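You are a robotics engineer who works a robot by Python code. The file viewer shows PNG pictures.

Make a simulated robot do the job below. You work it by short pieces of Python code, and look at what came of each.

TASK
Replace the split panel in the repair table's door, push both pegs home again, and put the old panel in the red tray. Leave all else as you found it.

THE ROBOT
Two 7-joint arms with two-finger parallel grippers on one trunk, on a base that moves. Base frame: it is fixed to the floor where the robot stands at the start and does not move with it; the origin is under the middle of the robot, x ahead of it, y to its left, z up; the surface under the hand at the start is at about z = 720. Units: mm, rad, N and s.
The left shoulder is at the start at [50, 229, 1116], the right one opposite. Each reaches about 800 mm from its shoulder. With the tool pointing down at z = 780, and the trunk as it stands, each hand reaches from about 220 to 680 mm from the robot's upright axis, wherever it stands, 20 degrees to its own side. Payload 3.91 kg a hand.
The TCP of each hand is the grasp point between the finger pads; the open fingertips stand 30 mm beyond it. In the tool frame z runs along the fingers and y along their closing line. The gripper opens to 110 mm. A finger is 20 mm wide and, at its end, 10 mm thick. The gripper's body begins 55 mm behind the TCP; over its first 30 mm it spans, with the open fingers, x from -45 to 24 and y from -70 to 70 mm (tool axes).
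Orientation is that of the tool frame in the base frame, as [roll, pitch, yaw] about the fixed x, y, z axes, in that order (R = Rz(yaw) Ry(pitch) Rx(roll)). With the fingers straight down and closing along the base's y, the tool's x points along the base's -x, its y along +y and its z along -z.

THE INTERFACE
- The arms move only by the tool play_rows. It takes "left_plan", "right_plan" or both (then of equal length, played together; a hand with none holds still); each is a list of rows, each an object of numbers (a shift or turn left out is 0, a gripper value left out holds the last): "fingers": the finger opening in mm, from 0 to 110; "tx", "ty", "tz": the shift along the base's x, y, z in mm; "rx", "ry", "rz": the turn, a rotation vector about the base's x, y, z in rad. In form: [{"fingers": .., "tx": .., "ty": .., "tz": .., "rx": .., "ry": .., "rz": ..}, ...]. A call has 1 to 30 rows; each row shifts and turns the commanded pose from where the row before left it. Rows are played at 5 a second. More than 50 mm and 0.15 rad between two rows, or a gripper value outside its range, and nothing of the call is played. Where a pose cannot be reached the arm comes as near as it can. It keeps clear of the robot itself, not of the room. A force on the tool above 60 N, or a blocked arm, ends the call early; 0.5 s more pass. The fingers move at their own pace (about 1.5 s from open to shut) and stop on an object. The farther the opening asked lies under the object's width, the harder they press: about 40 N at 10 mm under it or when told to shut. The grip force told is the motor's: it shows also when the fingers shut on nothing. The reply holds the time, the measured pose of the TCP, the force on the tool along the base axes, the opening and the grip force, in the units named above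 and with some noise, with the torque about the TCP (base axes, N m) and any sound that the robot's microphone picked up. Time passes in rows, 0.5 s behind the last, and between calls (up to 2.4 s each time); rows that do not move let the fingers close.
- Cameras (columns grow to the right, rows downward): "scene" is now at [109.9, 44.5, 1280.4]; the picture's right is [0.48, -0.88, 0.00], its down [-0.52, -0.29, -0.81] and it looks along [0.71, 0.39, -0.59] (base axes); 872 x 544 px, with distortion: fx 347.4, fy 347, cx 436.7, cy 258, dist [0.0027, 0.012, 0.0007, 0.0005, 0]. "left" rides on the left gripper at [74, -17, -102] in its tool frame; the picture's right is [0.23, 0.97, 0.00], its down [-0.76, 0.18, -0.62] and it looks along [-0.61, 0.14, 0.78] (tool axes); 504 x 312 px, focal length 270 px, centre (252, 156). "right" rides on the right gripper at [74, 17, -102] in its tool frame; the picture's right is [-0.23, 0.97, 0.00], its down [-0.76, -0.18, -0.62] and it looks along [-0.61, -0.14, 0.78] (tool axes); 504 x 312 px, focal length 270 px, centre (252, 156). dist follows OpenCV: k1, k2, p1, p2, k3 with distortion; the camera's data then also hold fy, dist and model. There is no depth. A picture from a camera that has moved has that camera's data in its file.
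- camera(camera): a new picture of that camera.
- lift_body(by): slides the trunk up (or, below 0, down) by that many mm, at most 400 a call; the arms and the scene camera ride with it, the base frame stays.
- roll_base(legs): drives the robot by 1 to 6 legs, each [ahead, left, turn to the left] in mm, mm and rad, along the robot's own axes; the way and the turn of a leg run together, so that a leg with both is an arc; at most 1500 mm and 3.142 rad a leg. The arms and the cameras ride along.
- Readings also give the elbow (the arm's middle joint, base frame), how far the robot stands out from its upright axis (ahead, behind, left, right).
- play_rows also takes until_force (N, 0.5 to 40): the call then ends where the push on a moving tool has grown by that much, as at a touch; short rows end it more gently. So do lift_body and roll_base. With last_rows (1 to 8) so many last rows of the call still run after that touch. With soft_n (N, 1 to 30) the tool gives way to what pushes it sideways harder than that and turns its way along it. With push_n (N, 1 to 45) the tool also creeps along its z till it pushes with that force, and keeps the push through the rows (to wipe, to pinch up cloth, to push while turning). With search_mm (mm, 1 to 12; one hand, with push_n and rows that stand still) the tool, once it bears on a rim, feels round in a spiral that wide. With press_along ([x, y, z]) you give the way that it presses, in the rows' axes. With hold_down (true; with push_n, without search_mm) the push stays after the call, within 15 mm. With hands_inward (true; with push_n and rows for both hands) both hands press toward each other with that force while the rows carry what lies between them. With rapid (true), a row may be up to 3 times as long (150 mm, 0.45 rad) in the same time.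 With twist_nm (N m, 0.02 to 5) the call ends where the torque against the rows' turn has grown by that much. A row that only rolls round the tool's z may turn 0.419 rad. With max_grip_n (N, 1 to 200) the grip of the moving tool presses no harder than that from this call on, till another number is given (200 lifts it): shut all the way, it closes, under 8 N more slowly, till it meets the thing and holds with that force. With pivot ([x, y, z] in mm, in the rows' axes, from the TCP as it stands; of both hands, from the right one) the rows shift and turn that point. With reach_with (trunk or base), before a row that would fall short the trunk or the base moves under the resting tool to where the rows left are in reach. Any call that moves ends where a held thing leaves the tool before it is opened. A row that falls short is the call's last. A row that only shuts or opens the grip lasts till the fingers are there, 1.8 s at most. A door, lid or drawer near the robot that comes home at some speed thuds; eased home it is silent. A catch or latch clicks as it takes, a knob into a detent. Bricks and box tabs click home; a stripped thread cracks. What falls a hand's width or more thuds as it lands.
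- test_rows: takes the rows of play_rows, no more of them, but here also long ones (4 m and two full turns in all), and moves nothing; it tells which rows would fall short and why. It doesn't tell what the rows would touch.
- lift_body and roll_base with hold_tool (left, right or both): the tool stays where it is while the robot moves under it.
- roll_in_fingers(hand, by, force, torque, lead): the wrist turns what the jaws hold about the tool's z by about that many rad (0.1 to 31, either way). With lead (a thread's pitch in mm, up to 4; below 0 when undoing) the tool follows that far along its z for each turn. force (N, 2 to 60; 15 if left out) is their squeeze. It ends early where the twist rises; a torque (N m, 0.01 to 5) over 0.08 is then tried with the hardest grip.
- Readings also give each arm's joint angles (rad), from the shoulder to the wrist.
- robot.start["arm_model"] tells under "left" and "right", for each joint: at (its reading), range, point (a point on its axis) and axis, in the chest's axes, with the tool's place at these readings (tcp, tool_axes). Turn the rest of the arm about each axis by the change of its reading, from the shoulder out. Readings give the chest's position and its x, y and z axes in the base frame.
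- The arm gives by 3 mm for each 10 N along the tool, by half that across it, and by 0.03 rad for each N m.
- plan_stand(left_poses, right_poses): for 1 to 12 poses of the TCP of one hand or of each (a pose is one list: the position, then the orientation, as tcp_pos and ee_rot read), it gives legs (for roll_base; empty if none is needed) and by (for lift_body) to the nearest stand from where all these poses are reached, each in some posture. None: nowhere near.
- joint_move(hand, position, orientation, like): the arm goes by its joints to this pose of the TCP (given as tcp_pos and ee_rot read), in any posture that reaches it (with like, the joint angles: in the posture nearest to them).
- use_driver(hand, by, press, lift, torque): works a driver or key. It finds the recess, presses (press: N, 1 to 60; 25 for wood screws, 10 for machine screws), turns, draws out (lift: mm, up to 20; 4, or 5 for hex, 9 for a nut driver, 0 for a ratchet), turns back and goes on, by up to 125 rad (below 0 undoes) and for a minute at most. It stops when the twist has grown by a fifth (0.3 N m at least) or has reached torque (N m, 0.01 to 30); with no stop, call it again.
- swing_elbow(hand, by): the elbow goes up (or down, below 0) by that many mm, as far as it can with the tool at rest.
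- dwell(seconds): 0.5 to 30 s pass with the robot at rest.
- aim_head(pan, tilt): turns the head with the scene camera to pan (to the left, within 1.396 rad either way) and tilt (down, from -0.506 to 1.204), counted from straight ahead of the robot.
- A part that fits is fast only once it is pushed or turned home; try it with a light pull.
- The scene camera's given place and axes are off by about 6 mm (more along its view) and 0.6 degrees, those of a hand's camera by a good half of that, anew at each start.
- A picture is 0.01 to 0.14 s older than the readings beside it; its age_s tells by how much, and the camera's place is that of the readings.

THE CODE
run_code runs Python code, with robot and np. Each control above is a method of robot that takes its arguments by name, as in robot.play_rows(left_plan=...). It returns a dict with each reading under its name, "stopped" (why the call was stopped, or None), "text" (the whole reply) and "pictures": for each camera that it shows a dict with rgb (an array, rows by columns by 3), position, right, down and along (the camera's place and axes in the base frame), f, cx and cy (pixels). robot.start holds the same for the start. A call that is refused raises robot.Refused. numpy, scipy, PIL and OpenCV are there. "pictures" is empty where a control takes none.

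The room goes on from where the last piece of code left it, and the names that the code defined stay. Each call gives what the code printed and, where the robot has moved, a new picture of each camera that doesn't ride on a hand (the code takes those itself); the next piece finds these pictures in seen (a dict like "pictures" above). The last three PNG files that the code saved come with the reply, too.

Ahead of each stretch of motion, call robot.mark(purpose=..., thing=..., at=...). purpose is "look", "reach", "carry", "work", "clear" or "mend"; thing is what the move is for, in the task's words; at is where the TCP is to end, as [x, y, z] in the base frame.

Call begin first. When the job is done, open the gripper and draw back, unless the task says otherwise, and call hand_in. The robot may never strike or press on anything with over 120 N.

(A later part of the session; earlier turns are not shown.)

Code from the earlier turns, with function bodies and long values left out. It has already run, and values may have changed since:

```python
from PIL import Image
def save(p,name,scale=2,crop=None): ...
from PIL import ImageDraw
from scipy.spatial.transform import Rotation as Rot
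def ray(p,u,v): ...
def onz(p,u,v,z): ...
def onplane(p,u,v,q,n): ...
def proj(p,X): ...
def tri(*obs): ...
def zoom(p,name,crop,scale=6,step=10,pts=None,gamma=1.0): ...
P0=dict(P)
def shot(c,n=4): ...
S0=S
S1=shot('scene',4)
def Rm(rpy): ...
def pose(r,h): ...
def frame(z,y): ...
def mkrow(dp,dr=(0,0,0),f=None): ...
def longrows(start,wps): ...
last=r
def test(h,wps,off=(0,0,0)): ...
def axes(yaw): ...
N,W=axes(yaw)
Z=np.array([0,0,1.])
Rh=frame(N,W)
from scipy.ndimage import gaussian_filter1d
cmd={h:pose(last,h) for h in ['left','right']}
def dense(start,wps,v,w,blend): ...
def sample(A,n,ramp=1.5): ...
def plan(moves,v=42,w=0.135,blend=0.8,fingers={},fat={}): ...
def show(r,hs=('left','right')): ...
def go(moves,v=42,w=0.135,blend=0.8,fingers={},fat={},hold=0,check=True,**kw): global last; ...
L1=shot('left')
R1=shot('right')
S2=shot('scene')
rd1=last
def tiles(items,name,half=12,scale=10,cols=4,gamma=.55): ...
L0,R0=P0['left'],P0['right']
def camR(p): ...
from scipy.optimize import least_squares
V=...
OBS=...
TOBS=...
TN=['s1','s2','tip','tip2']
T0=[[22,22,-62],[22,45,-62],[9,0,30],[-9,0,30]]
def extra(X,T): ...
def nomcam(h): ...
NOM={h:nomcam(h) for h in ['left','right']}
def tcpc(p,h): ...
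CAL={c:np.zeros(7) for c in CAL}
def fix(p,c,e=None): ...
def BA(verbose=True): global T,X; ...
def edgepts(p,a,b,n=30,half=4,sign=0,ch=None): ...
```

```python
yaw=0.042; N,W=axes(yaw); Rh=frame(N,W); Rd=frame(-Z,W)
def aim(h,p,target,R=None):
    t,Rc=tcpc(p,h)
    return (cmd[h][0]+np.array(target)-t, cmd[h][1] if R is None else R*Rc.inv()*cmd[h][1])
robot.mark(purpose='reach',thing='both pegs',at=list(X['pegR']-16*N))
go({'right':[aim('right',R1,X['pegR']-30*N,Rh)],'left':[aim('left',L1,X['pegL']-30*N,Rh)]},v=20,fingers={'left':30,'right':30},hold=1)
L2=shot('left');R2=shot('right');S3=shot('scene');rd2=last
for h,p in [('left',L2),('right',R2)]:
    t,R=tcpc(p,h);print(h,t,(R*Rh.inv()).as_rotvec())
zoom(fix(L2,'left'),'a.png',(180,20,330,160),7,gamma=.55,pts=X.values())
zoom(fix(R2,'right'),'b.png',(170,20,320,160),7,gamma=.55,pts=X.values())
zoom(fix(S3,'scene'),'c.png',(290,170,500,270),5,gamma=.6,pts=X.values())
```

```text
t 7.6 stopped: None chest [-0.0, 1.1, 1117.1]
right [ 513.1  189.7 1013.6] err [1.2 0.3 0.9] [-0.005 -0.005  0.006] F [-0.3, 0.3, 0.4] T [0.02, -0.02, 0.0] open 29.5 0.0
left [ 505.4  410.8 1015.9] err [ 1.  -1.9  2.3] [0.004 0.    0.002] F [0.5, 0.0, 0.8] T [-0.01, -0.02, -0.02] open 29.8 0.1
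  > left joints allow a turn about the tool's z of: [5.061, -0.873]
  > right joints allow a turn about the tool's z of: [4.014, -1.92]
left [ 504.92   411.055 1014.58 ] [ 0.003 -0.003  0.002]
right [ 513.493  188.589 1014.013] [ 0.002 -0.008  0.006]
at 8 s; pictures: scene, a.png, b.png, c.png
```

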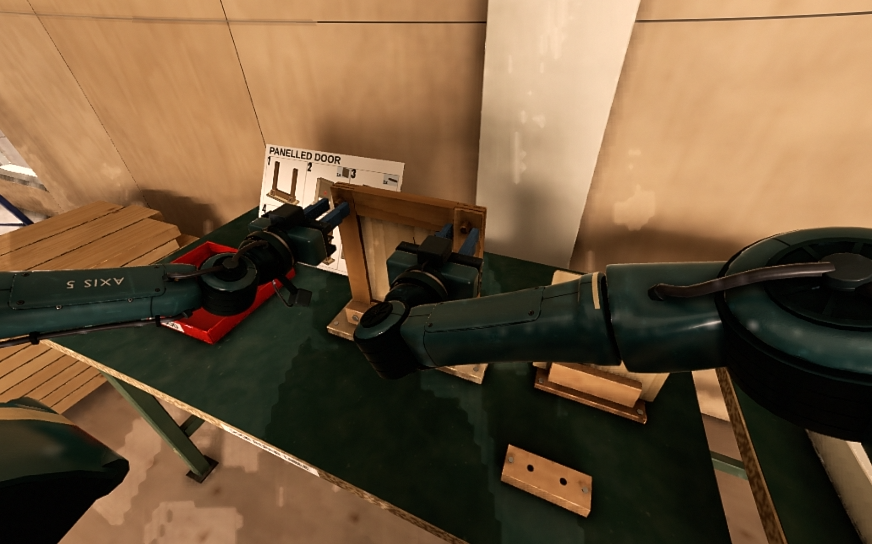

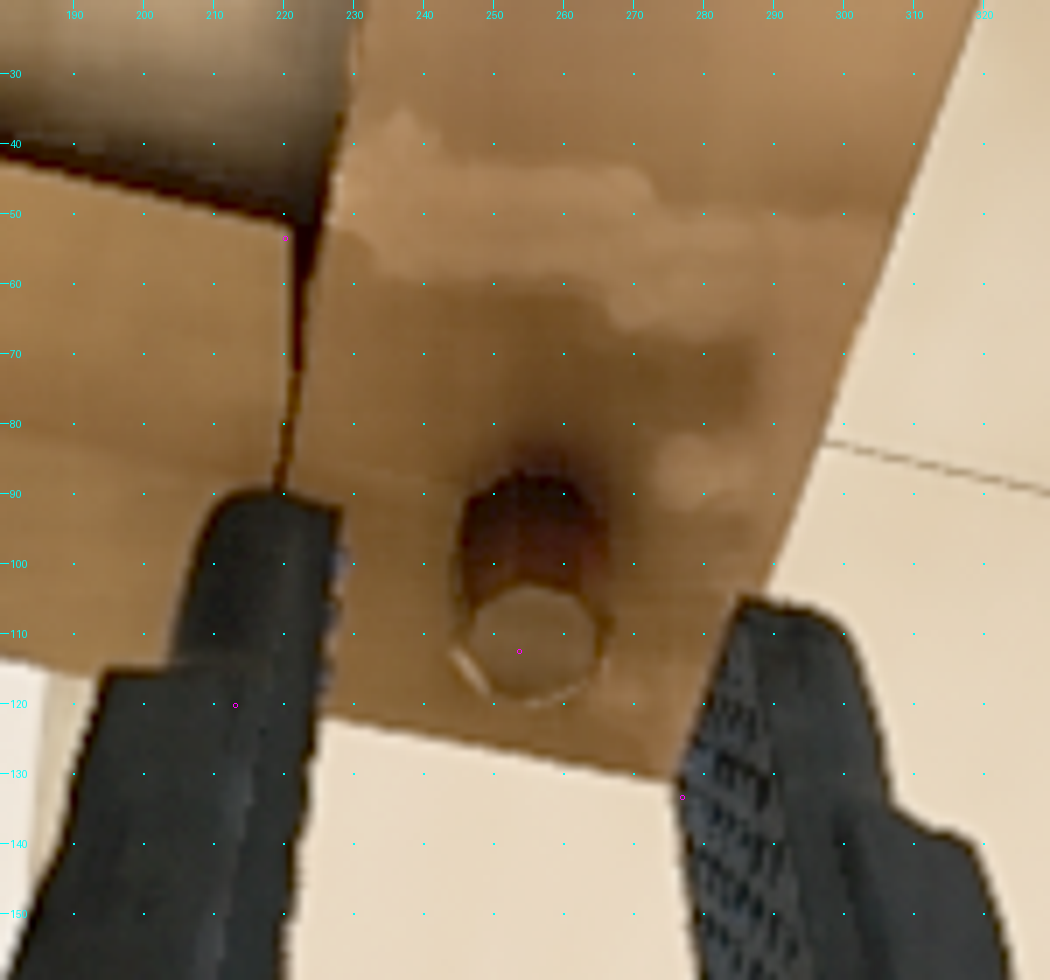

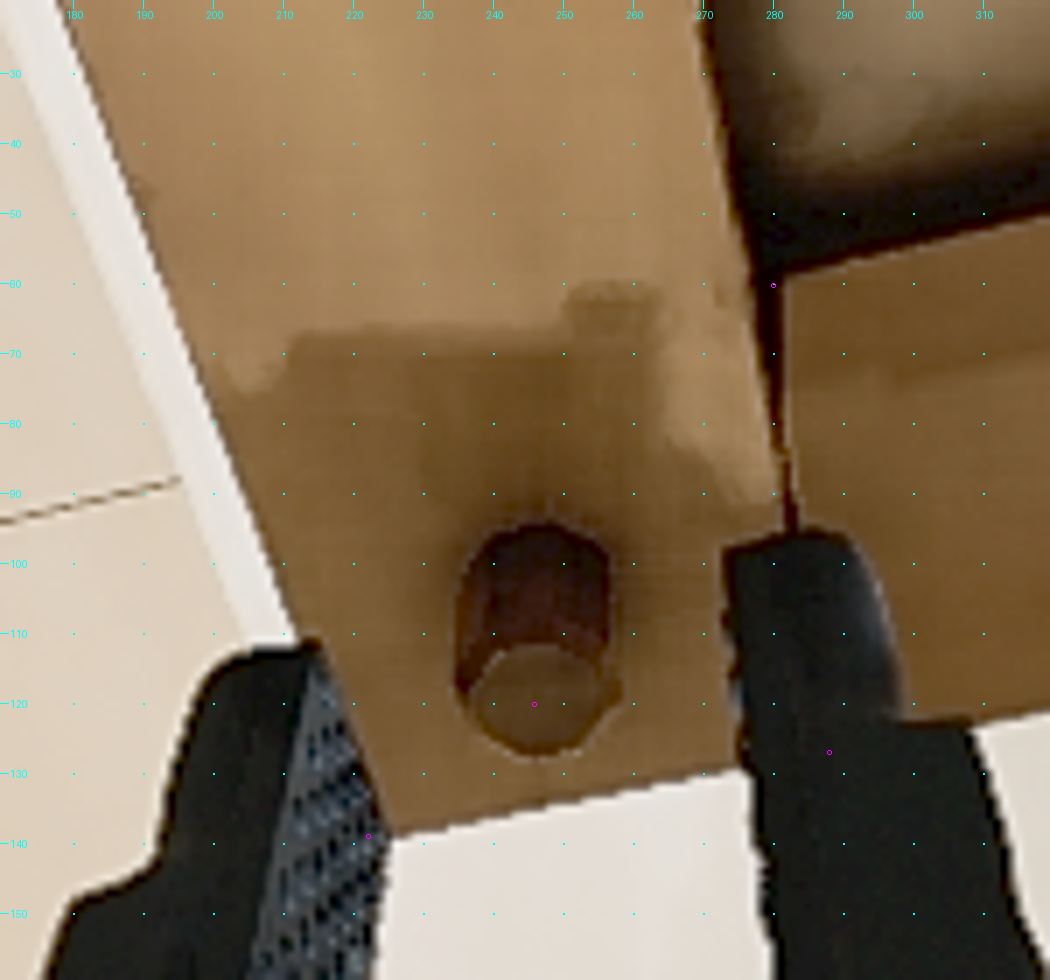

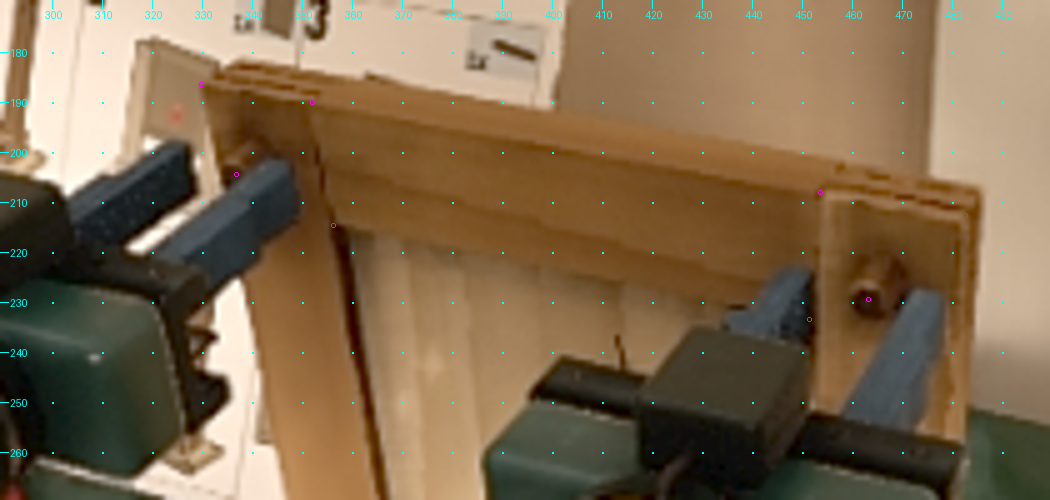

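```python
V.update({'L2':(L2,'left',rd2),'R2':(R2,'right',rd2)})
OBS['pegL']['L2']=(255.6,111.4);OBS['pegR']['R2']=(246.1,119.4)
OBS['rbL']['L2']=(221.2,52);OBS['rbR']['R2']=(281.3,58.7)
TOBS+=[('L2','left','tip',1,29.8,285,104.3),('L2','left','tip',-1,29.8,228.6,92),('R2','right','tip',-1,29.5,215,110.7),('R2','right','tip',1,29.5,272.5,97.8)]
_e0=extra
def extra(X,T):
    return _e0(X,T)+[(X[a]-X['TR'])@N/.4 for a in ['TL','TLi','TRi']]+[(X['pegL']-X['pegR'])@N/.5,(X['rbL']-X['rbR'])@N/.5,(X['bL']-X['bR'])@N/.5]
BA()
for h,p,n,uv in [('left',L2,'pegL',(256.5,86.5)),('right',R2,'pegR',(246,93.8))]:
    t,R=tcpc(p,h); b=onz(fix(p,h),*uv,X[n][2]-6); print(h,R.inv().apply(X[n]-t),b,(b-X[n])@N,(X['TR']-X[n])@N)
```

```text
41.98304959419675 [('pTL', 'S0', array([ 0.4, -1.1])), ('TL', 'S0', array([-0.1, -0.9])), ('TL', 'S2', array([-0.2, -1.2])), ('TR', 'S2', array([-0.8,  1.1])), ('rbR', 'S0', array([-1.1,  0.1]))]
{'scene': array([ 3.975, -7.296, 10.851, -0.005, -0.014,  0.003, -0.001]), 'left': array([-1.581,  0.824, -3.117, -0.006,  0.002, -0.001,  0.   ]), 'right': array([ 2.671, -2.034,  1.689,  0.006, -0.004,  0.005, -0.   ])}
{'s1': array([ 23.075,  25.085, -64.993]), 's2': array([ 22.973,  45.831, -64.88 ]), 'tip': array([ 9.585,  0.91 , 29.344]), 'tip2': array([-9.606,  0.948, 29.296])}
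sFR [519.5 145.1 739.6] [1.9 0.8 2.3]
sBR [629.1 149.7 739.6] [2.6 0.9 2.3]
bR [528.6 190.6 762.2] [1.5 0.6 1.4]
bL [519.5 409.3 762.2] [1.5 0.8 1.4]
sFL [505.7 452.3 739.6] [2.1 1.7 2.2]
crack [561.3 286.1 812.9] [1.9 1.  1.8]
rkL [550.7  31.5 732.8] [2.2 0.8 2.5]
rkR [ 557.5 -128.4  732.8] [2.3 1.2 2.5]
pTL [584.3  52.6 954.9] [2.2 0.6 1.8]
pTR [ 592.1 -147.2  955. ] [2.2 1.1 1.8]
hR [392.1 -27.2 743.6] [1.3 0.7 1.8]
hL [389.8  17.8 743.6] [1.4 0.7 1.8]
hsR [393.9 -55.6 743.3] [1.4 0.8 2.7]
TL [ 552.7  435.5 1037. ] [0.9 0.6 0.8]
TLi [ 554.7  391.5 1036.9] [0.9 0.5 0.8]
TR [ 564.2  167.3 1037.2] [0.9 0.5 0.8]
TRi [ 562.2  211.9 1037.2] [0.9 0.4 0.8]
rbL [553.1 389.5 991.7] [1.1 0.3 0.6]
rbR [560.6 214.5 992.5] [1.1 0.3 0.6]
pegR [ 544.7  188.9 1014.9] [0.9 0.3 0.7]
pegL [ 535.6  413.4 1014.7] [1.  0.4 0.7]
left [ 0.03   0.956 30.744] [ 556.442  414.096 1008.653] 20.8629239359724 18.208441213386173
right [-0.589 -1.186 31.234] [ 563.823  191.037 1008.857] 19.154053593116647 18.490833037082446
at 8 s; pictures: none, as the robot has not moved
```

```python
def grip(fs,n=1,**kw):
    global last
    last=robot.play_rows(**{h+'_plan':[mkrow((0,0,0),f=f)]+[mkrow((0,0,0)) for i in range(n-1)] for h,f in fs.items()},**kw); show(last,list(fs)); return last
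robot.mark(purpose='reach',thing='both pegs',at=list(X['pegR']-15*N))
go({'right':[aim('right',R2,X['pegR']-15*N,Rh)],'left':[aim('left',L2,X['pegL']-15*N,Rh)]},v=10,fingers={'left':20,'right':20})
grip({'left':0,'right':0},n=3)
L3=shot('left');R3=shot('right');rd3=last
home={'left':tcpc(L3,'left'),'right':tcpc(R3,'right')}; homecmd=dict(cmd)
for h in home: print(h,home[h][0],(home[h][1]*Rh.inv()).as_rotvec())
zoom(fix(L3,'left'),'a.png',(180,40,330,180),6,gamma=.55,pts=X.values())
zoom(fix(R3,'right'),'b.png',(170,40,320,180),6,gamma=.55,pts=X.values())
```

```text
t 8.7 stopped: None chest [-0.1, 1.2, 1117.0]
right [ 529.   189.8 1014.5] err [0.9 0.7 0.9] [ 0.001 -0.001  0.002] F [0.3, -0.8, -0.6] T [-0.01, 0.03, 0.01] open 19.8 0.1
left [ 520.2  413.7 1015. ] err [ 0.2 -0.7  1.3] [-0.001  0.001  0.001] F [0.2, 0.2, 0.5] T [0.04, 0.01, -0.02] open 19.6 0.1
  > left joints allow a turn about the tool's z of: [5.061, -0.873]
  > right joints allow a turn about the tool's z of: [4.014, -1.92]
t 9.9 stopped: None chest [-0.0, 1.2, 1117.0]
left [ 520.3  413.8 1014.7] err [ 0.3 -0.6  1. ] [-0.     0.001  0.003] F [-0.1, -0.1, -0.2] T [0.0, 0.01, 0.0] open 11.8 39.9
right [ 529.1  189.9 1014.4] err [1.  0.8 0.8] [-0.    -0.002 -0.001] F [-0.7, 0.0, 0.5] T [0.01, 0.02, 0.0] open 11.4 39.8
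  > left_mean force: [0.0, -0.12, -0.18]
  > right_mean force: [0.11, 0.01, 0.18]
  > left joints allow a turn about the tool's z of: [5.061, -0.873]
  > right joints allow a turn about the tool's z of: [4.014, -1.92]
left [ 521.459  412.995 1014.164] [-0.004 -0.001  0.001]
right [ 528.892  188.103 1013.843] [ 0.006  0.003 -0.003]
at 10 s; pictures: scene, a.png, b.png
```

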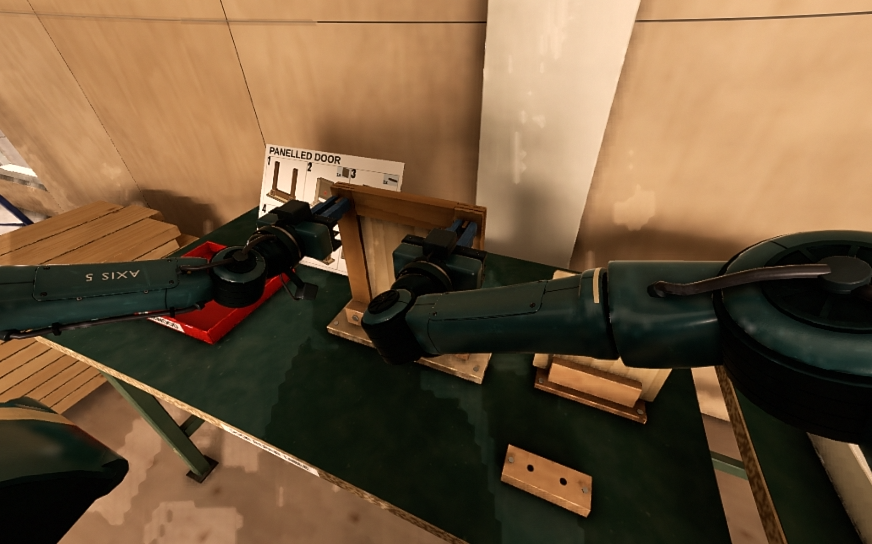

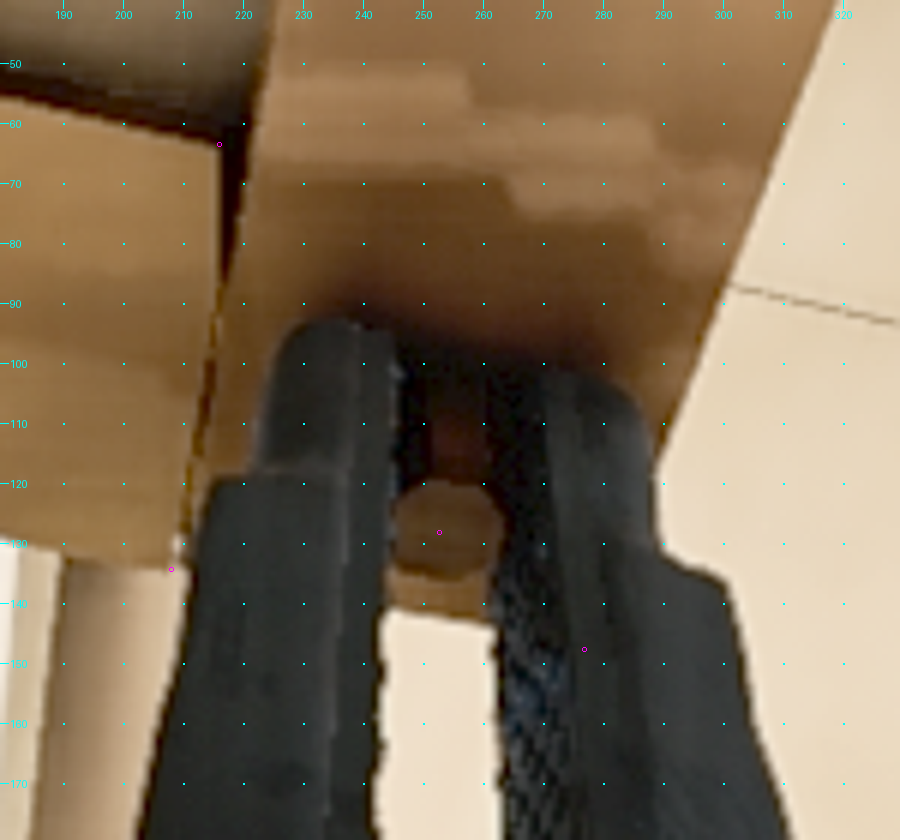

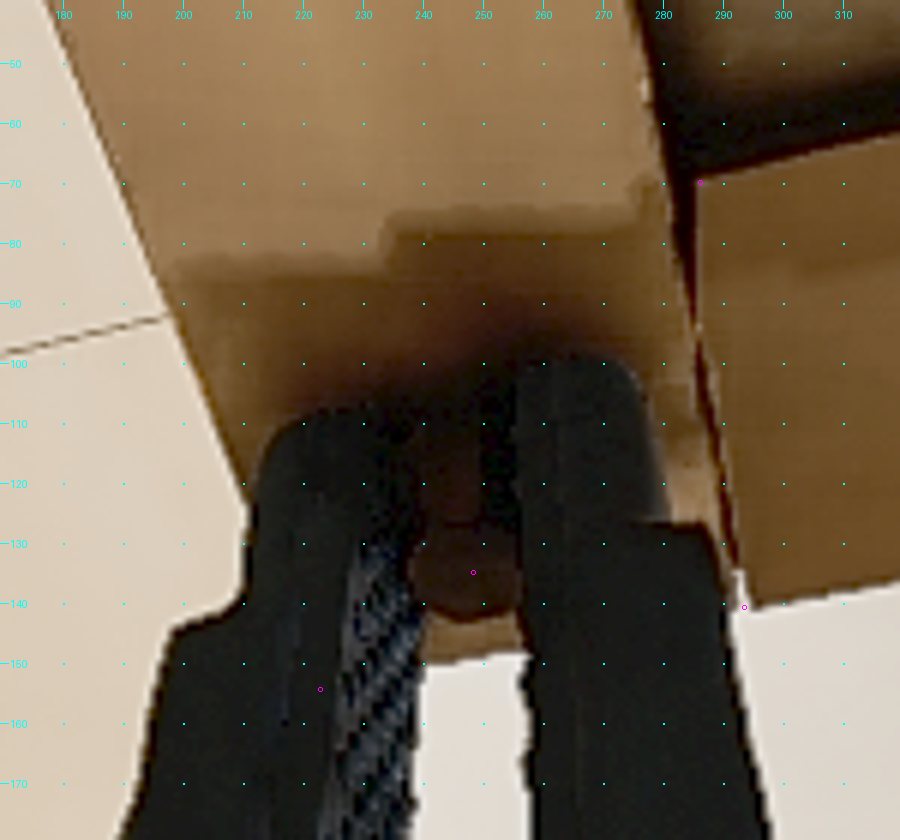

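```python
def rel(h,d,R=None): return (cmd[h][0]+np.array(d,float),cmd[h][1] if R is None else R)
robot.mark(purpose='work',thing='both pegs',at=list(cmd['right'][0]-48*N))
go({h:[rel(h,-8*N)] for h in cmd},v=4)
if not last['stopped'] and max(abs(last['left_force'][0]),abs(last['right_force'][0]))<35:
    go({h:[rel(h,-40*N)] for h in cmd},v=10)
L4=shot('left');R4=shot('right');rd4=last
zoom(fix(L4,'left'),'a.png',(190,30,320,150),7,gamma=.5,pts=X.values())
zoom(fix(R4,'right'),'b.png',(180,30,310,150),7,gamma=.5,pts=X.values())
S4=shot('scene');zoom(fix(S4,'scene'),'c.png',(290,170,500,270),5,gamma=.6)
```

```text
t 11.2 stopped: None chest [-0.0, 1.3, 1117.0]
left [ 512.6  414.2 1014.8] err [0.5 0.2 1.1] [-0.001  0.001 -0.002] F [0.3, -1.7, 0.1] T [0.02, -0.02, -0.01] open 11.8 40.2
right [ 521.7  188.4 1014.6] err [ 1.6 -0.4  1. ] [ 0.001 -0.001  0.002] F [1.4, 1.3, 0.9] T [0.02, -0.04, 0.03] open 11.4 40.0
  > left joints allow a turn about the tool's z of: [5.061, -0.873]
  > right joints allow a turn about the tool's z of: [4.014, -1.92]
t 12.8 stopped: None chest [-0.0, 1.2, 1116.6]
left [ 472.4  413.2 1014. ] err [0.3 0.8 0.3] [-0.001  0.001  0.002] F [0.4, -0.2, 0.1] T [-0.01, 0.02, 0.01] open 11.8 40.4
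right [ 481.9  187.5 1013.1] err [ 1.7  0.4 -0.5] [ 0.001 -0.002  0.004] F [-0.7, -0.3, 0.0] T [0.03, 0.01, 0.03] open 11.4 39.8
  > left joints allow a turn about the tool's z of: [5.236, -0.873]
  > right joints allow a turn about the tool's z of: [4.014, -1.92]
at 13 s; pictures: scene, a.png, b.png, c.png
```

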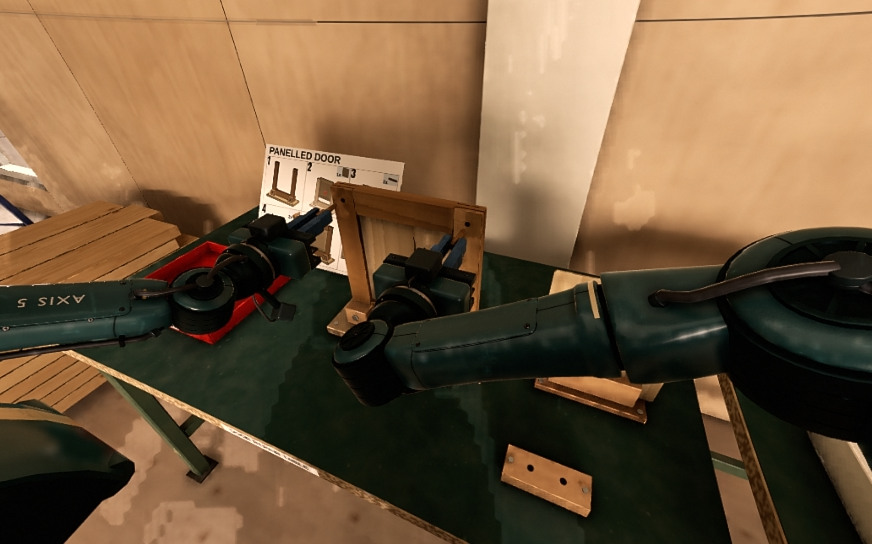

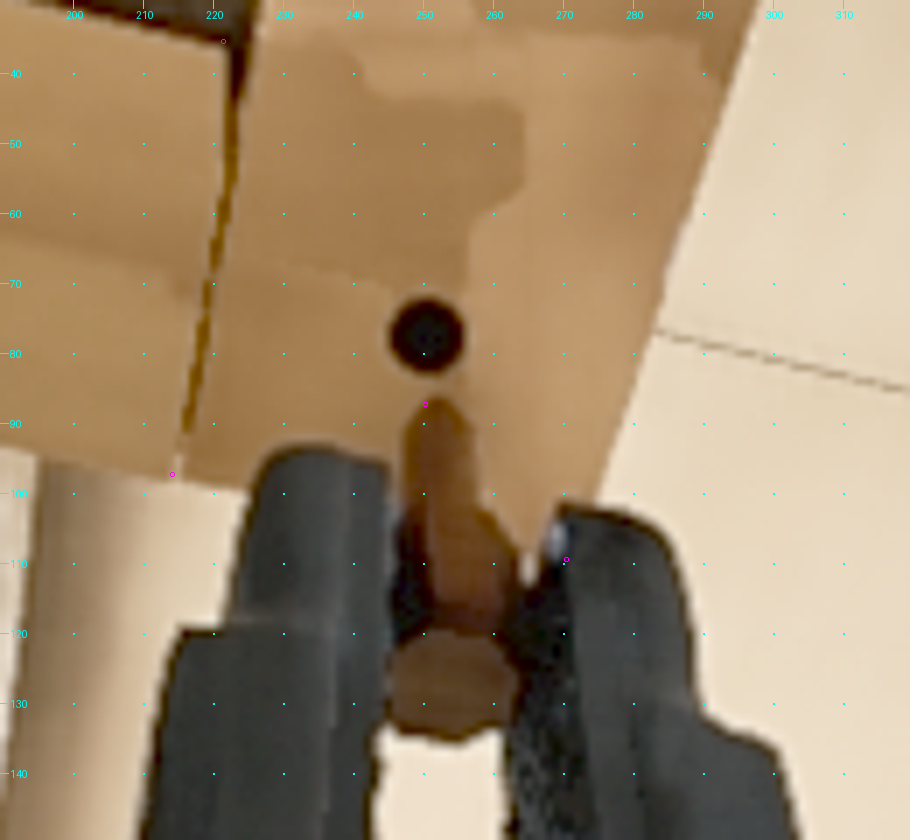

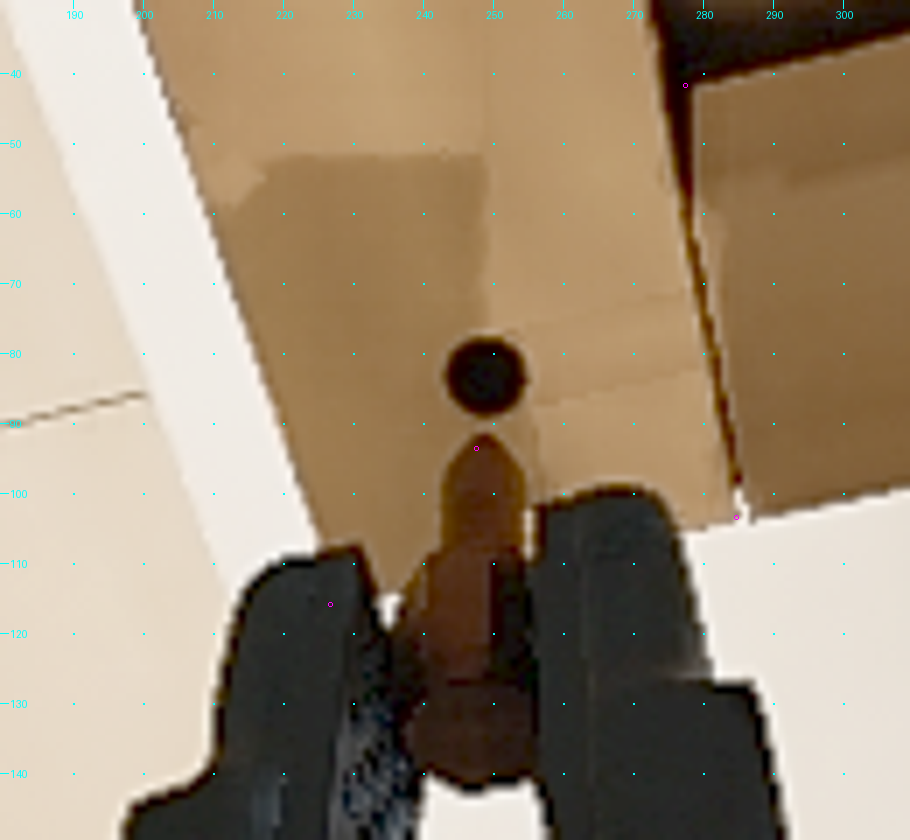

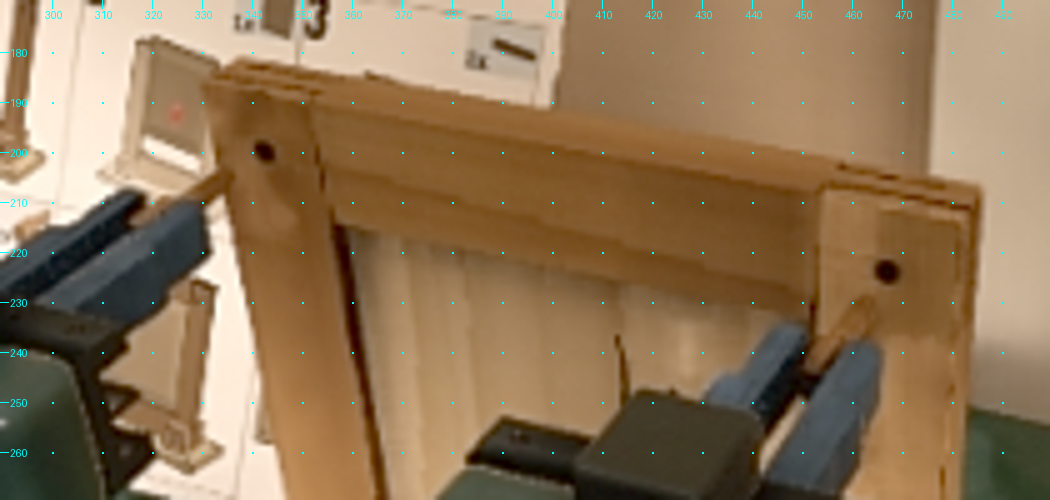

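```python
def blob(p,u,v,r=9):
    g=p['rgb'].astype(float).mean(2); u0,v0=int(round(u)),int(round(v)); w=g[v0-r:v0+r+1,u0-r:u0+r+1]
    from scipy.ndimage import label,binary_dilation
    lo=np.percentile(w[r-1:r+2,r-1:r+2],50); hi=np.median(np.r_[w[0],w[-1],w[:,0],w[:,-1]])
    lab,_=label(w<lo+.35*(hi-lo)); m=binary_dilation(lab==lab[r,r])
    a=np.clip((hi-w)/(hi-lo),0,1)*m; yy,xx=np.mgrid[-r:r+1,-r:r+1]
    return (round(u0+(a*xx).sum()/a.sum(),2),round(v0+(a*yy).sum()/a.sum(),2))
V.update({'L4':(L4,'left',rd4),'R4':(R4,'right',rd4),'S4':(S4,'scene',rd4)})
OBS['holeL']={'L4':blob(L4,250.5,77.5),'S4':blob(S4,342.3,199.7,4)}
OBS['holeR']={'R4':blob(R4,249,83),'S4':blob(S4,466.7,223.7,5)}
OBS['hL']['S4']=blob(S4,530,467,6);OBS['hR']['S4']=blob(S4,563,481,6)
print(OBS['holeL'],OBS['holeR'],OBS['hL'],OBS['hR'])
for h,uv in [('left',(252,87.3)),('right',(248.7,92.6))]: print(h,onplane(fix(NOM[h],h),*uv,[0,0,0],[1,0,0]))
outcmd=dict(cmd)
known_extra=True
_show=show
def show(r,hs=('left','right')):
    r2=dict(r); r2['text']='\n'.join(l for l in r['text'].split('\n') if 'joints allow' not in l); _show(r2,hs)
    for h in hs: print('   q',r[h+'_joint angles'],'elbow',r[h+'_elbow'])
mv={'right':[([475,-190,1020],Rh)],'left':[([450,330,1000],Rot.from_rotvec([0,.35,0])*Rh),([389.8,18.5,835],Rd)]}
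print(robot.test_rows(**plan(mv))['text'])
robot.mark(purpose='carry',thing='left peg',at=[390,18,780])
go(mv,hold=1)
L5=shot('left');S5=shot('scene');rd5=last
zoom(fix(L5,'left'),'a.png',(150,20,330,150),6,gamma=.6,pts=X.values())
zoom(fix(S5,'scene'),'b.png',(470,380,620,520),6,gamma=.6,pts=X.values())
```

```text
{'L4': (np.float64(250.52), np.float64(77.61)), 'S4': (np.float64(342.53), np.float64(199.93))} {'R4': (np.float64(248.86), np.float64(83.43)), 'S4': (np.float64(467.16), np.float64(223.91))} {'S0': (551, 469.5), 'L0': (26.5, 3), 'S1': (394.5, 241.6), 'S4': (np.float64(529.98), np.float64(467.62))} {'S0': (584.7, 486.2), 'R0': (201.5, 4.3), 'S1': (421.7, 236.9), 'S4': (np.float64(562.84), np.float64(481.0))}
left [ 0.    -0.62  62.659]
right [ 0.     0.199 63.459]
right hand would fall short: row 10, 11, 12, 13, 14 (row 10: joint 3, 5 at its end (1 is at the shoulder); short by 10.0 mm and 0.0 rad; another posture of the arm reaches the last pose; with reach_with the robot looks for a place from which the rows are in reach)
Traceback (most recent call last):
  File "code17", line 24, in <module>
    go(mv,hold=1)
    ~~^^^^^^^^^^^
  File "code8", line 51, in go
    if 'every row is in reach' not in t: raise Exception(t)
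                                         ^^^^^^^^^^^^^^^^^^
Exception: right hand would fall short: row 10, 11, 12, 13, 14 (row 10: joint 3, 5 at its end (1 is at the shoulder); short by 10.0 mm and 0.0 rad; another posture of the arm reaches the last pose; with reach_with the robot looks for a place from which the rows are in reach)
at 13 s; pictures: scene
```

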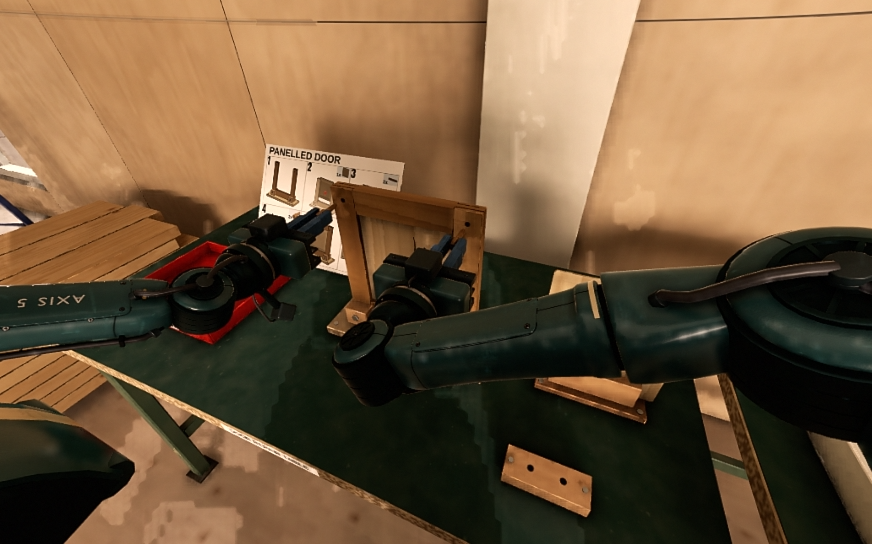

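```python
for pos,pt in [([440,-190,1000],.5),([420,-190,1000],.8),([400,-190,980],1.1)]:
    mv['right']=[(pos,Rot.from_rotvec([0,pt,0])*Rh)]
    print(pt,robot.test_rows(**plan(mv))['text'])
    print('  back',test('right',[mv['right'][0],outcmd['right'],homecmd['right']]))
```

```text
0.5 every row is in reach
  back every row is in reach
0.8 every row is in reach
  back every row is in reach
1.1 every row is in reach
  back every row is in reach
at 13 s; pictures: scene
```

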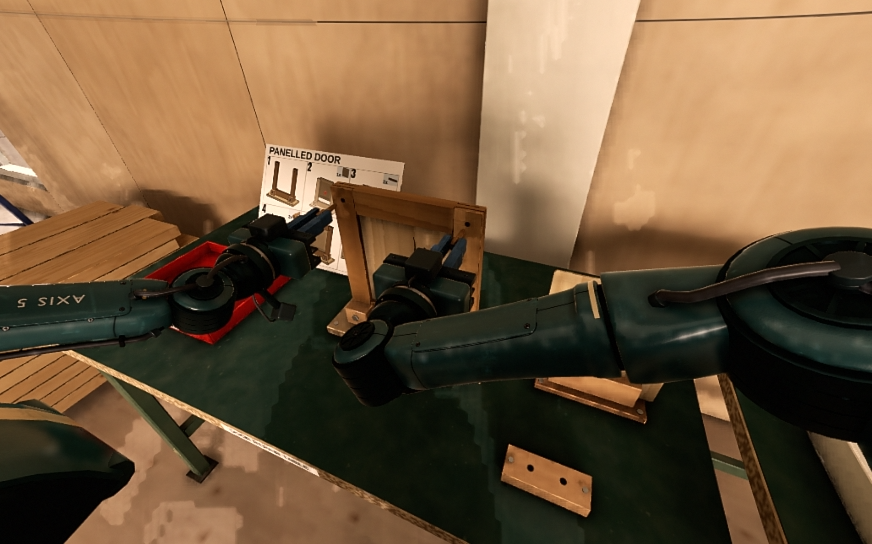

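```python
mv['right']=[([430,-190,1010],Rot.from_rotvec([0,0,.3])*Rot.from_rotvec([0,.8,0])*Rh)]
robot.mark(purpose='carry',thing='left peg',at=[390,18,780])
go(mv,hold=1)
L5=shot('left');S5=shot('scene');R5=shot('right');rd5=last
zoom(fix(L5,'left'),'a.png',(150,20,330,150),6,gamma=.6,pts=X.values())
zoom(fix(S5,'scene'),'b.png',(470,380,620,520),6,gamma=.6,pts=X.values())
zoom(fix(R5,'right'),'c.png',(0,0,504,312),2,20,gamma=.7,pts=X.values())
```

```text
t 16.2 stopped: None chest [-0.1, 1.2, 1116.7]
right [ 431.8 -191.1 1009.7] err [ 1.8 -1.1 -0.3] [-0.001 -0.     0.006] F [0.1, -0.4, 0.1] T [-0.01, 0.01, -0.04] open 11.4 39.8
left [389.2  18.4 834.8] err [-0.6 -0.1 -0.2] [-0.004 -0.001 -0.001] F [0.0, 0.2, -0.4] T [-0.05, 0.02, -0.03] open 11.8 39.7
   q [2.232, 1.131, -2.169, 2.395, -2.061, 0.916, -2.004] elbow [172.7, -500.3, 1199.8]
   q [1.204, 0.342, -1.452, 1.806, 1.236, -1.637, 1.473] elbow [327.5, 315.8, 1010.9]
at 16 s; pictures: scene, a.png, b.png, c.png
```

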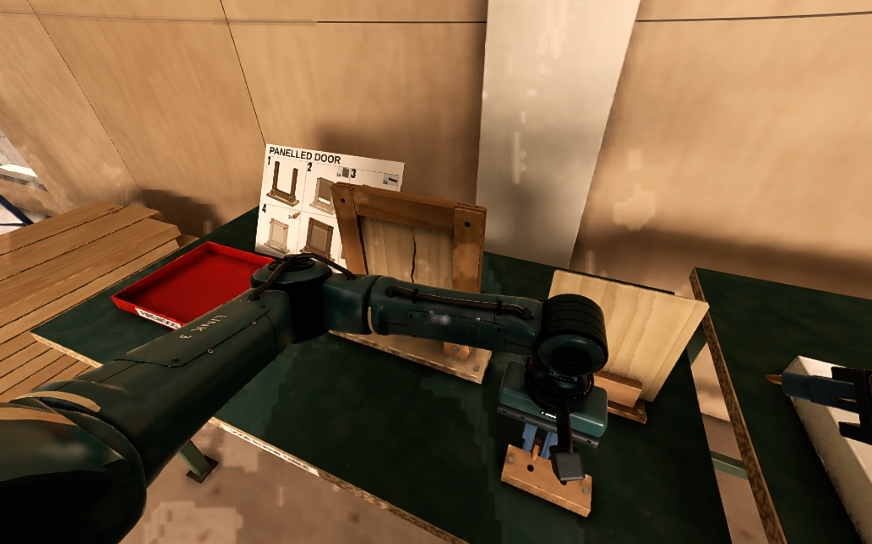

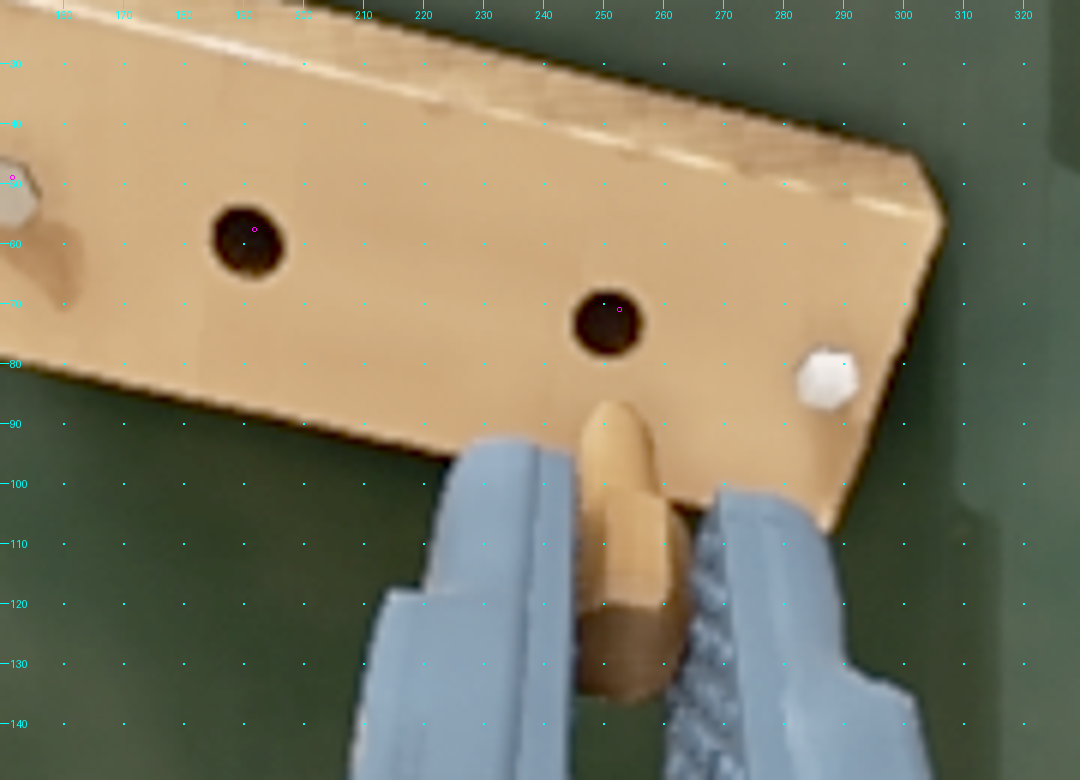

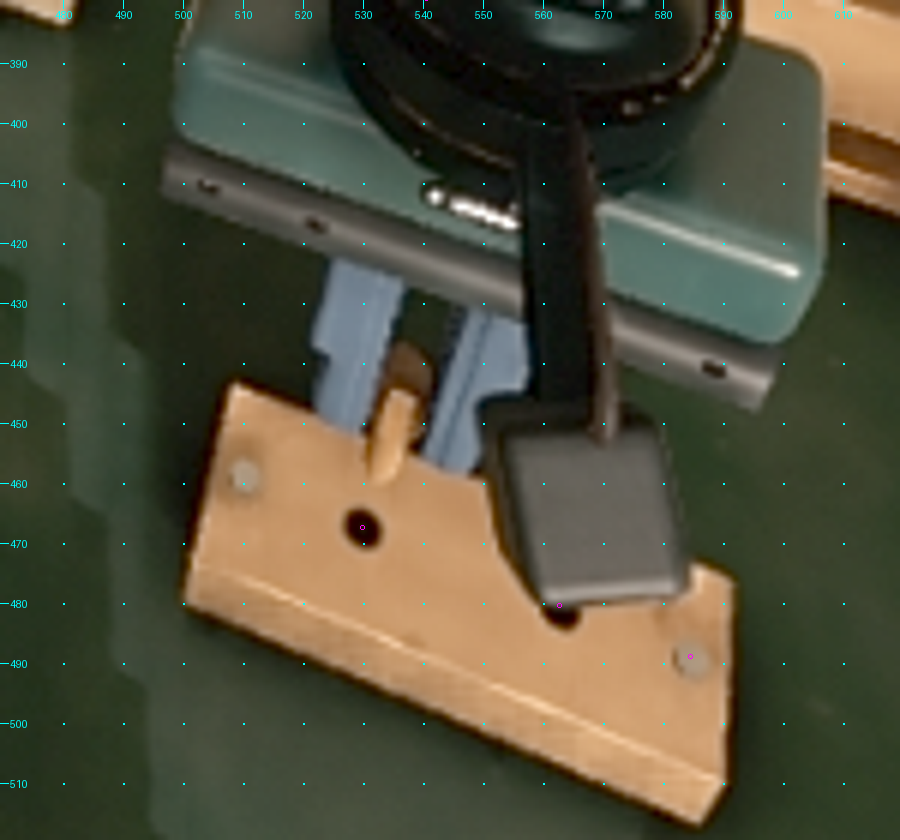

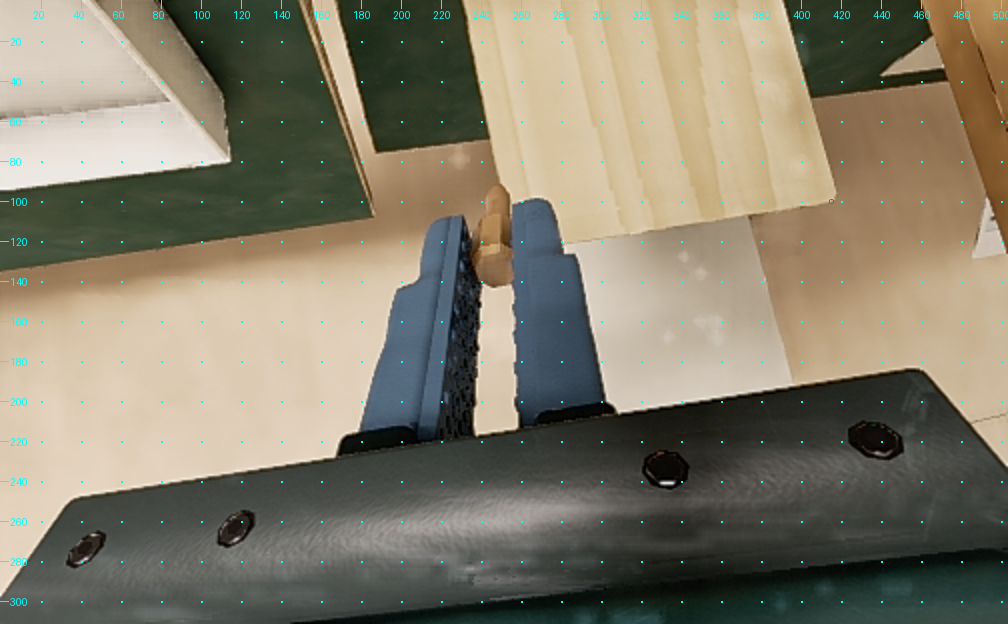

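```python
V.update({'L5':(L5,'left',rd5),'R5':(R5,'right',rd5),'S5':(S5,'scene',rd5)})
OBS['hL']['L5']=blob(L5,250.7,73.3);OBS['hR']['L5']=blob(L5,190.7,59.7);OBS['hsR']['L5']=(149.8,51.7)
OBS['hL']['S5']=blob(S5,530,467,6)
OBS['hsL']={'L5':(287.5,82.7),'S5':(510.3,458.7),'S0':(531.2,458.8),'L0':(46,7.5)}
TOBS+=[('S5','left','s2',1,None,504.3,410.6),('S5','left','s1',1,None,522.3,417),('S5','left','s2',-1,None,588.4,441)]
_e1=extra
def extra(X,T): return _e1(X,T)+[(X[a]-X['TR'])@N/.3 for a in ['holeL','holeR']]+[(X['holeL'][2]-X['holeR'][2])/.2]
def BA(verbose=True,only=None):
    global X,T,FV
    names=list(OBS); vs=list(V); k0=21+3*len(TN); k1=k0+3*len(names)
    x0=np.r_[np.ravel(list(CAL.values())),np.ravel([T[n] for n in TN]),np.ravel([X[n] if n in X else tri(*[(fix(*V[k][:2]),*uv) for k,uv in OBS[n].items()])[0] for n in names]),np.zeros(6*len(vs))]
    def unpack(x):
        return {c:x[7*i:7*i+7] for i,c in enumerate(CAL)},{n:x[21+3*i:24+3*i] for i,n in enumerate(TN)},{n:x[k0+3*i:k0+3+3*i] for i,n in enumerate(names)}
    cache={}
    def views(x):
        C=unpack(x)[0];F={}
        for i,k in enumerate(vs):
            e=C[V[k][1]]+np.r_[x[k1+6*i:k1+6*i+6],0]; key=(k,e.tobytes())
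            if key not in cache: cache[key]=fix(V[k][0],V[k][1],e)
            F[k]=cache[key]
        return F
    def res(x,lab=None):
        C,T,X=unpack(x); F=views(x); o=[]; FN={h:fix(NOM[h],h,C[h]) for h in NOM}
        for n in names:
            for k,uv in OBS[n].items():
                e=proj(F[k],X[n])-uv; o+=list(e/.45)
                if lab is not None and np.abs(e).max()>.9: lab.append((n,k,e.round(1)))
        for k,h,n,s,op,u,v in TOBS:
            q=T[n]*[1,s,1]+[0,s*(op or 0)/2,0]
            if V[k][1]==h: e=proj(FN[h],q)-(u,v)
            else:
                t,R=pose(V[k][2],h); e=(proj(F[k],t+R.apply(q))-(u,v))/2.5
            o+=list(e/.4)
            if lab is not None and np.abs(e).max()>.9: lab.append((n,s,k,e.round(1)))
        for c in C: o+=list(C[c]/(np.array([4,4,8,.007,.007,.007,.003])*(1 if c=='scene' else .6)))
        return np.r_[o,extra(X,T),x[k1:]/np.ravel([[.4]*3+[.002]*3 if V[k][1]!='scene' else [.3]*3+[.001]*3 for k in vs])]
    s=least_squares(res,x0,loss='soft_l1',f_scale=2,x_scale='jac',max_nfev=15); lab=[];res(s.x,lab)
    C,T,X=unpack(s.x);CAL.update(C);FV=views(s.x)
    sd=unpack(np.sqrt(np.diag(np.linalg.inv(s.jac.T@s.jac))))
    if verbose:
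        print(s.cost,lab);print(C);print(T)
        for n in (only or X): print(n,X[n].round(1),sd[2][n].round(1))
BA()
def intool(k,Xw):
    h=V[k][1];p=FV[k];q=fix(NOM[h],h); return q['position']+camR(q)@np.linalg.solve(camR(p),np.array(Xw)-p['position'])
print(intool('L5',X['hL']),intool('L4',X['holeL']),intool('R4',X['holeR']))
```

```text
56.37257817414085 [('pTL', 'S0', array([ 0.4, -0.9])), ('TL', 'S2', array([-0.2, -1.1])), ('TR', 'S2', array([-0.8,  1.1])), ('rbR', 'S0', array([-1.2,  0.3]))]
{'scene': array([ 4.225, -7.426, 11.092, -0.004, -0.013,  0.002, -0.001]), 'left': array([-1.519,  0.097, -2.797, -0.008,  0.001, -0.001,  0.   ]), 'right': array([ 2.662, -2.878,  2.066,  0.002, -0.004,  0.006, -0.   ])}
{'s1': array([ 23.295,  25.128, -64.317]), 's2': array([ 23.224,  45.883, -64.226]), 'tip': array([ 9.625,  0.918, 29.922]), 'tip2': array([-9.631,  1.02 , 29.902])}
sFR [521.6 144.9 738.4] [1.6 0.7 2.1]
sBR [631.6 149.6 738.4] [2.1 0.8 2.1]
bR [530.5 190.5 761.2] [1.2 0.5 1.4]
bL [521.4 410.  761.2] [1.2 0.7 1.4]
sFL [507.7 453.2 738.4] [1.7 1.4 2.1]
crack [563.2 286.3 812.1] [1.5 0.9 1.6]
rkL [552.1  31.  732.8] [1.8 0.7 2.3]
rkR [ 559.  -129.1  732.8] [1.9 1.  2.3]
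pTL [584.6  52.2 955.6] [2.  0.5 1.6]
pTR [ 592.5 -147.5  955.8] [2.  1.  1.6]
hR [393.8 -27.8 741.8] [0.9 0.5 1.6]
hL [391.9  17.2 741.8] [0.8 0.4 1.6]
hsR [395.4 -56.4 742.9] [1.  0.7 2.2]
TL [ 553.4  435.9 1037. ] [0.8 0.6 0.7]
TLi [ 555.4  391.9 1037. ] [0.8 0.5 0.8]
TR [ 564.9  167.3 1037.4] [0.8 0.5 0.7]
TRi [ 562.9  212.  1037.4] [0.8 0.4 0.7]
rbL [553.6 389.6 992. ] [0.9 0.4 0.6]
rbR [561.2 214.4 992.7] [0.9 0.4 0.6]
pegR [ 545.3  188.7 1015. ] [0.7 0.3 0.6]
pegL [ 536.1  413.5 1014.9] [0.8 0.5 0.7]
holeL [ 554.4  414.6 1015.5] [0.8 0.6 0.7]
holeR [ 563.8  189.8 1015.5] [0.8 0.5 0.7]
hsL [390.9  45.9 743.6] [0.8 0.4 1.6]
[-2.496 -0.782 92.619] [-1.149 -1.36  81.455] [-1.457 -0.274 81.901]
at 16 s; pictures: none, as the robot has not moved
```

```python
go({'left':[rel('left',1.7*N-24*Z)]},v=16)
go({'left':[rel('left',-35*Z)]},v=3,until_force=3)
L6=shot('left');S6=shot('scene');rd6=last
zoom(fix(L6,'left'),'a.png',(170,50,330,170),6,gamma=.6,pts=X.values())
zoom(fix(S6,'scene'),'b.png',(470,400,620,520),6,gamma=.6,pts=X.values())
```

```text
t 17.3 stopped: None chest [-0.0, 1.2, 1116.7]
left [391.5  18.7 812.6] err [0.  0.1 1.6] [-0.004 -0.001 -0.001] F [-0.3, 0.4, 0.7] T [0.0, 0.01, 0.0] open 11.8 40.3
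   q [1.169, 0.339, -1.478, 1.775, 1.192, -1.599, 1.454] elbow [326.9, 313.4, 999.0]
t 20.0 stopped: stopped in row 11 (left hand): the force on the tool changed by as much as was asked; the commanded pose now lies on the row's line, as far along as the tool got chest [-0.1, 1.2, 1116.7]
left [391.3  18.1 788.5] err [0. 0. 0.] [0. 0. 0.] F [-0.4, 0.3, -0.1] T [-0.02, 0.0, 0.02] open 11.8 40.4
  > stopped in row 11 (left hand): the force on the tool changed by as much as was asked; the commanded pose now lies on the row's line, as far along as the tool got
   q [1.129, 0.335, -1.504, 1.744, 1.148, -1.557, 1.436] elbow [319.3, 311.0, 986.9]
at 20 s; pictures: scene, a.png, b.png
```

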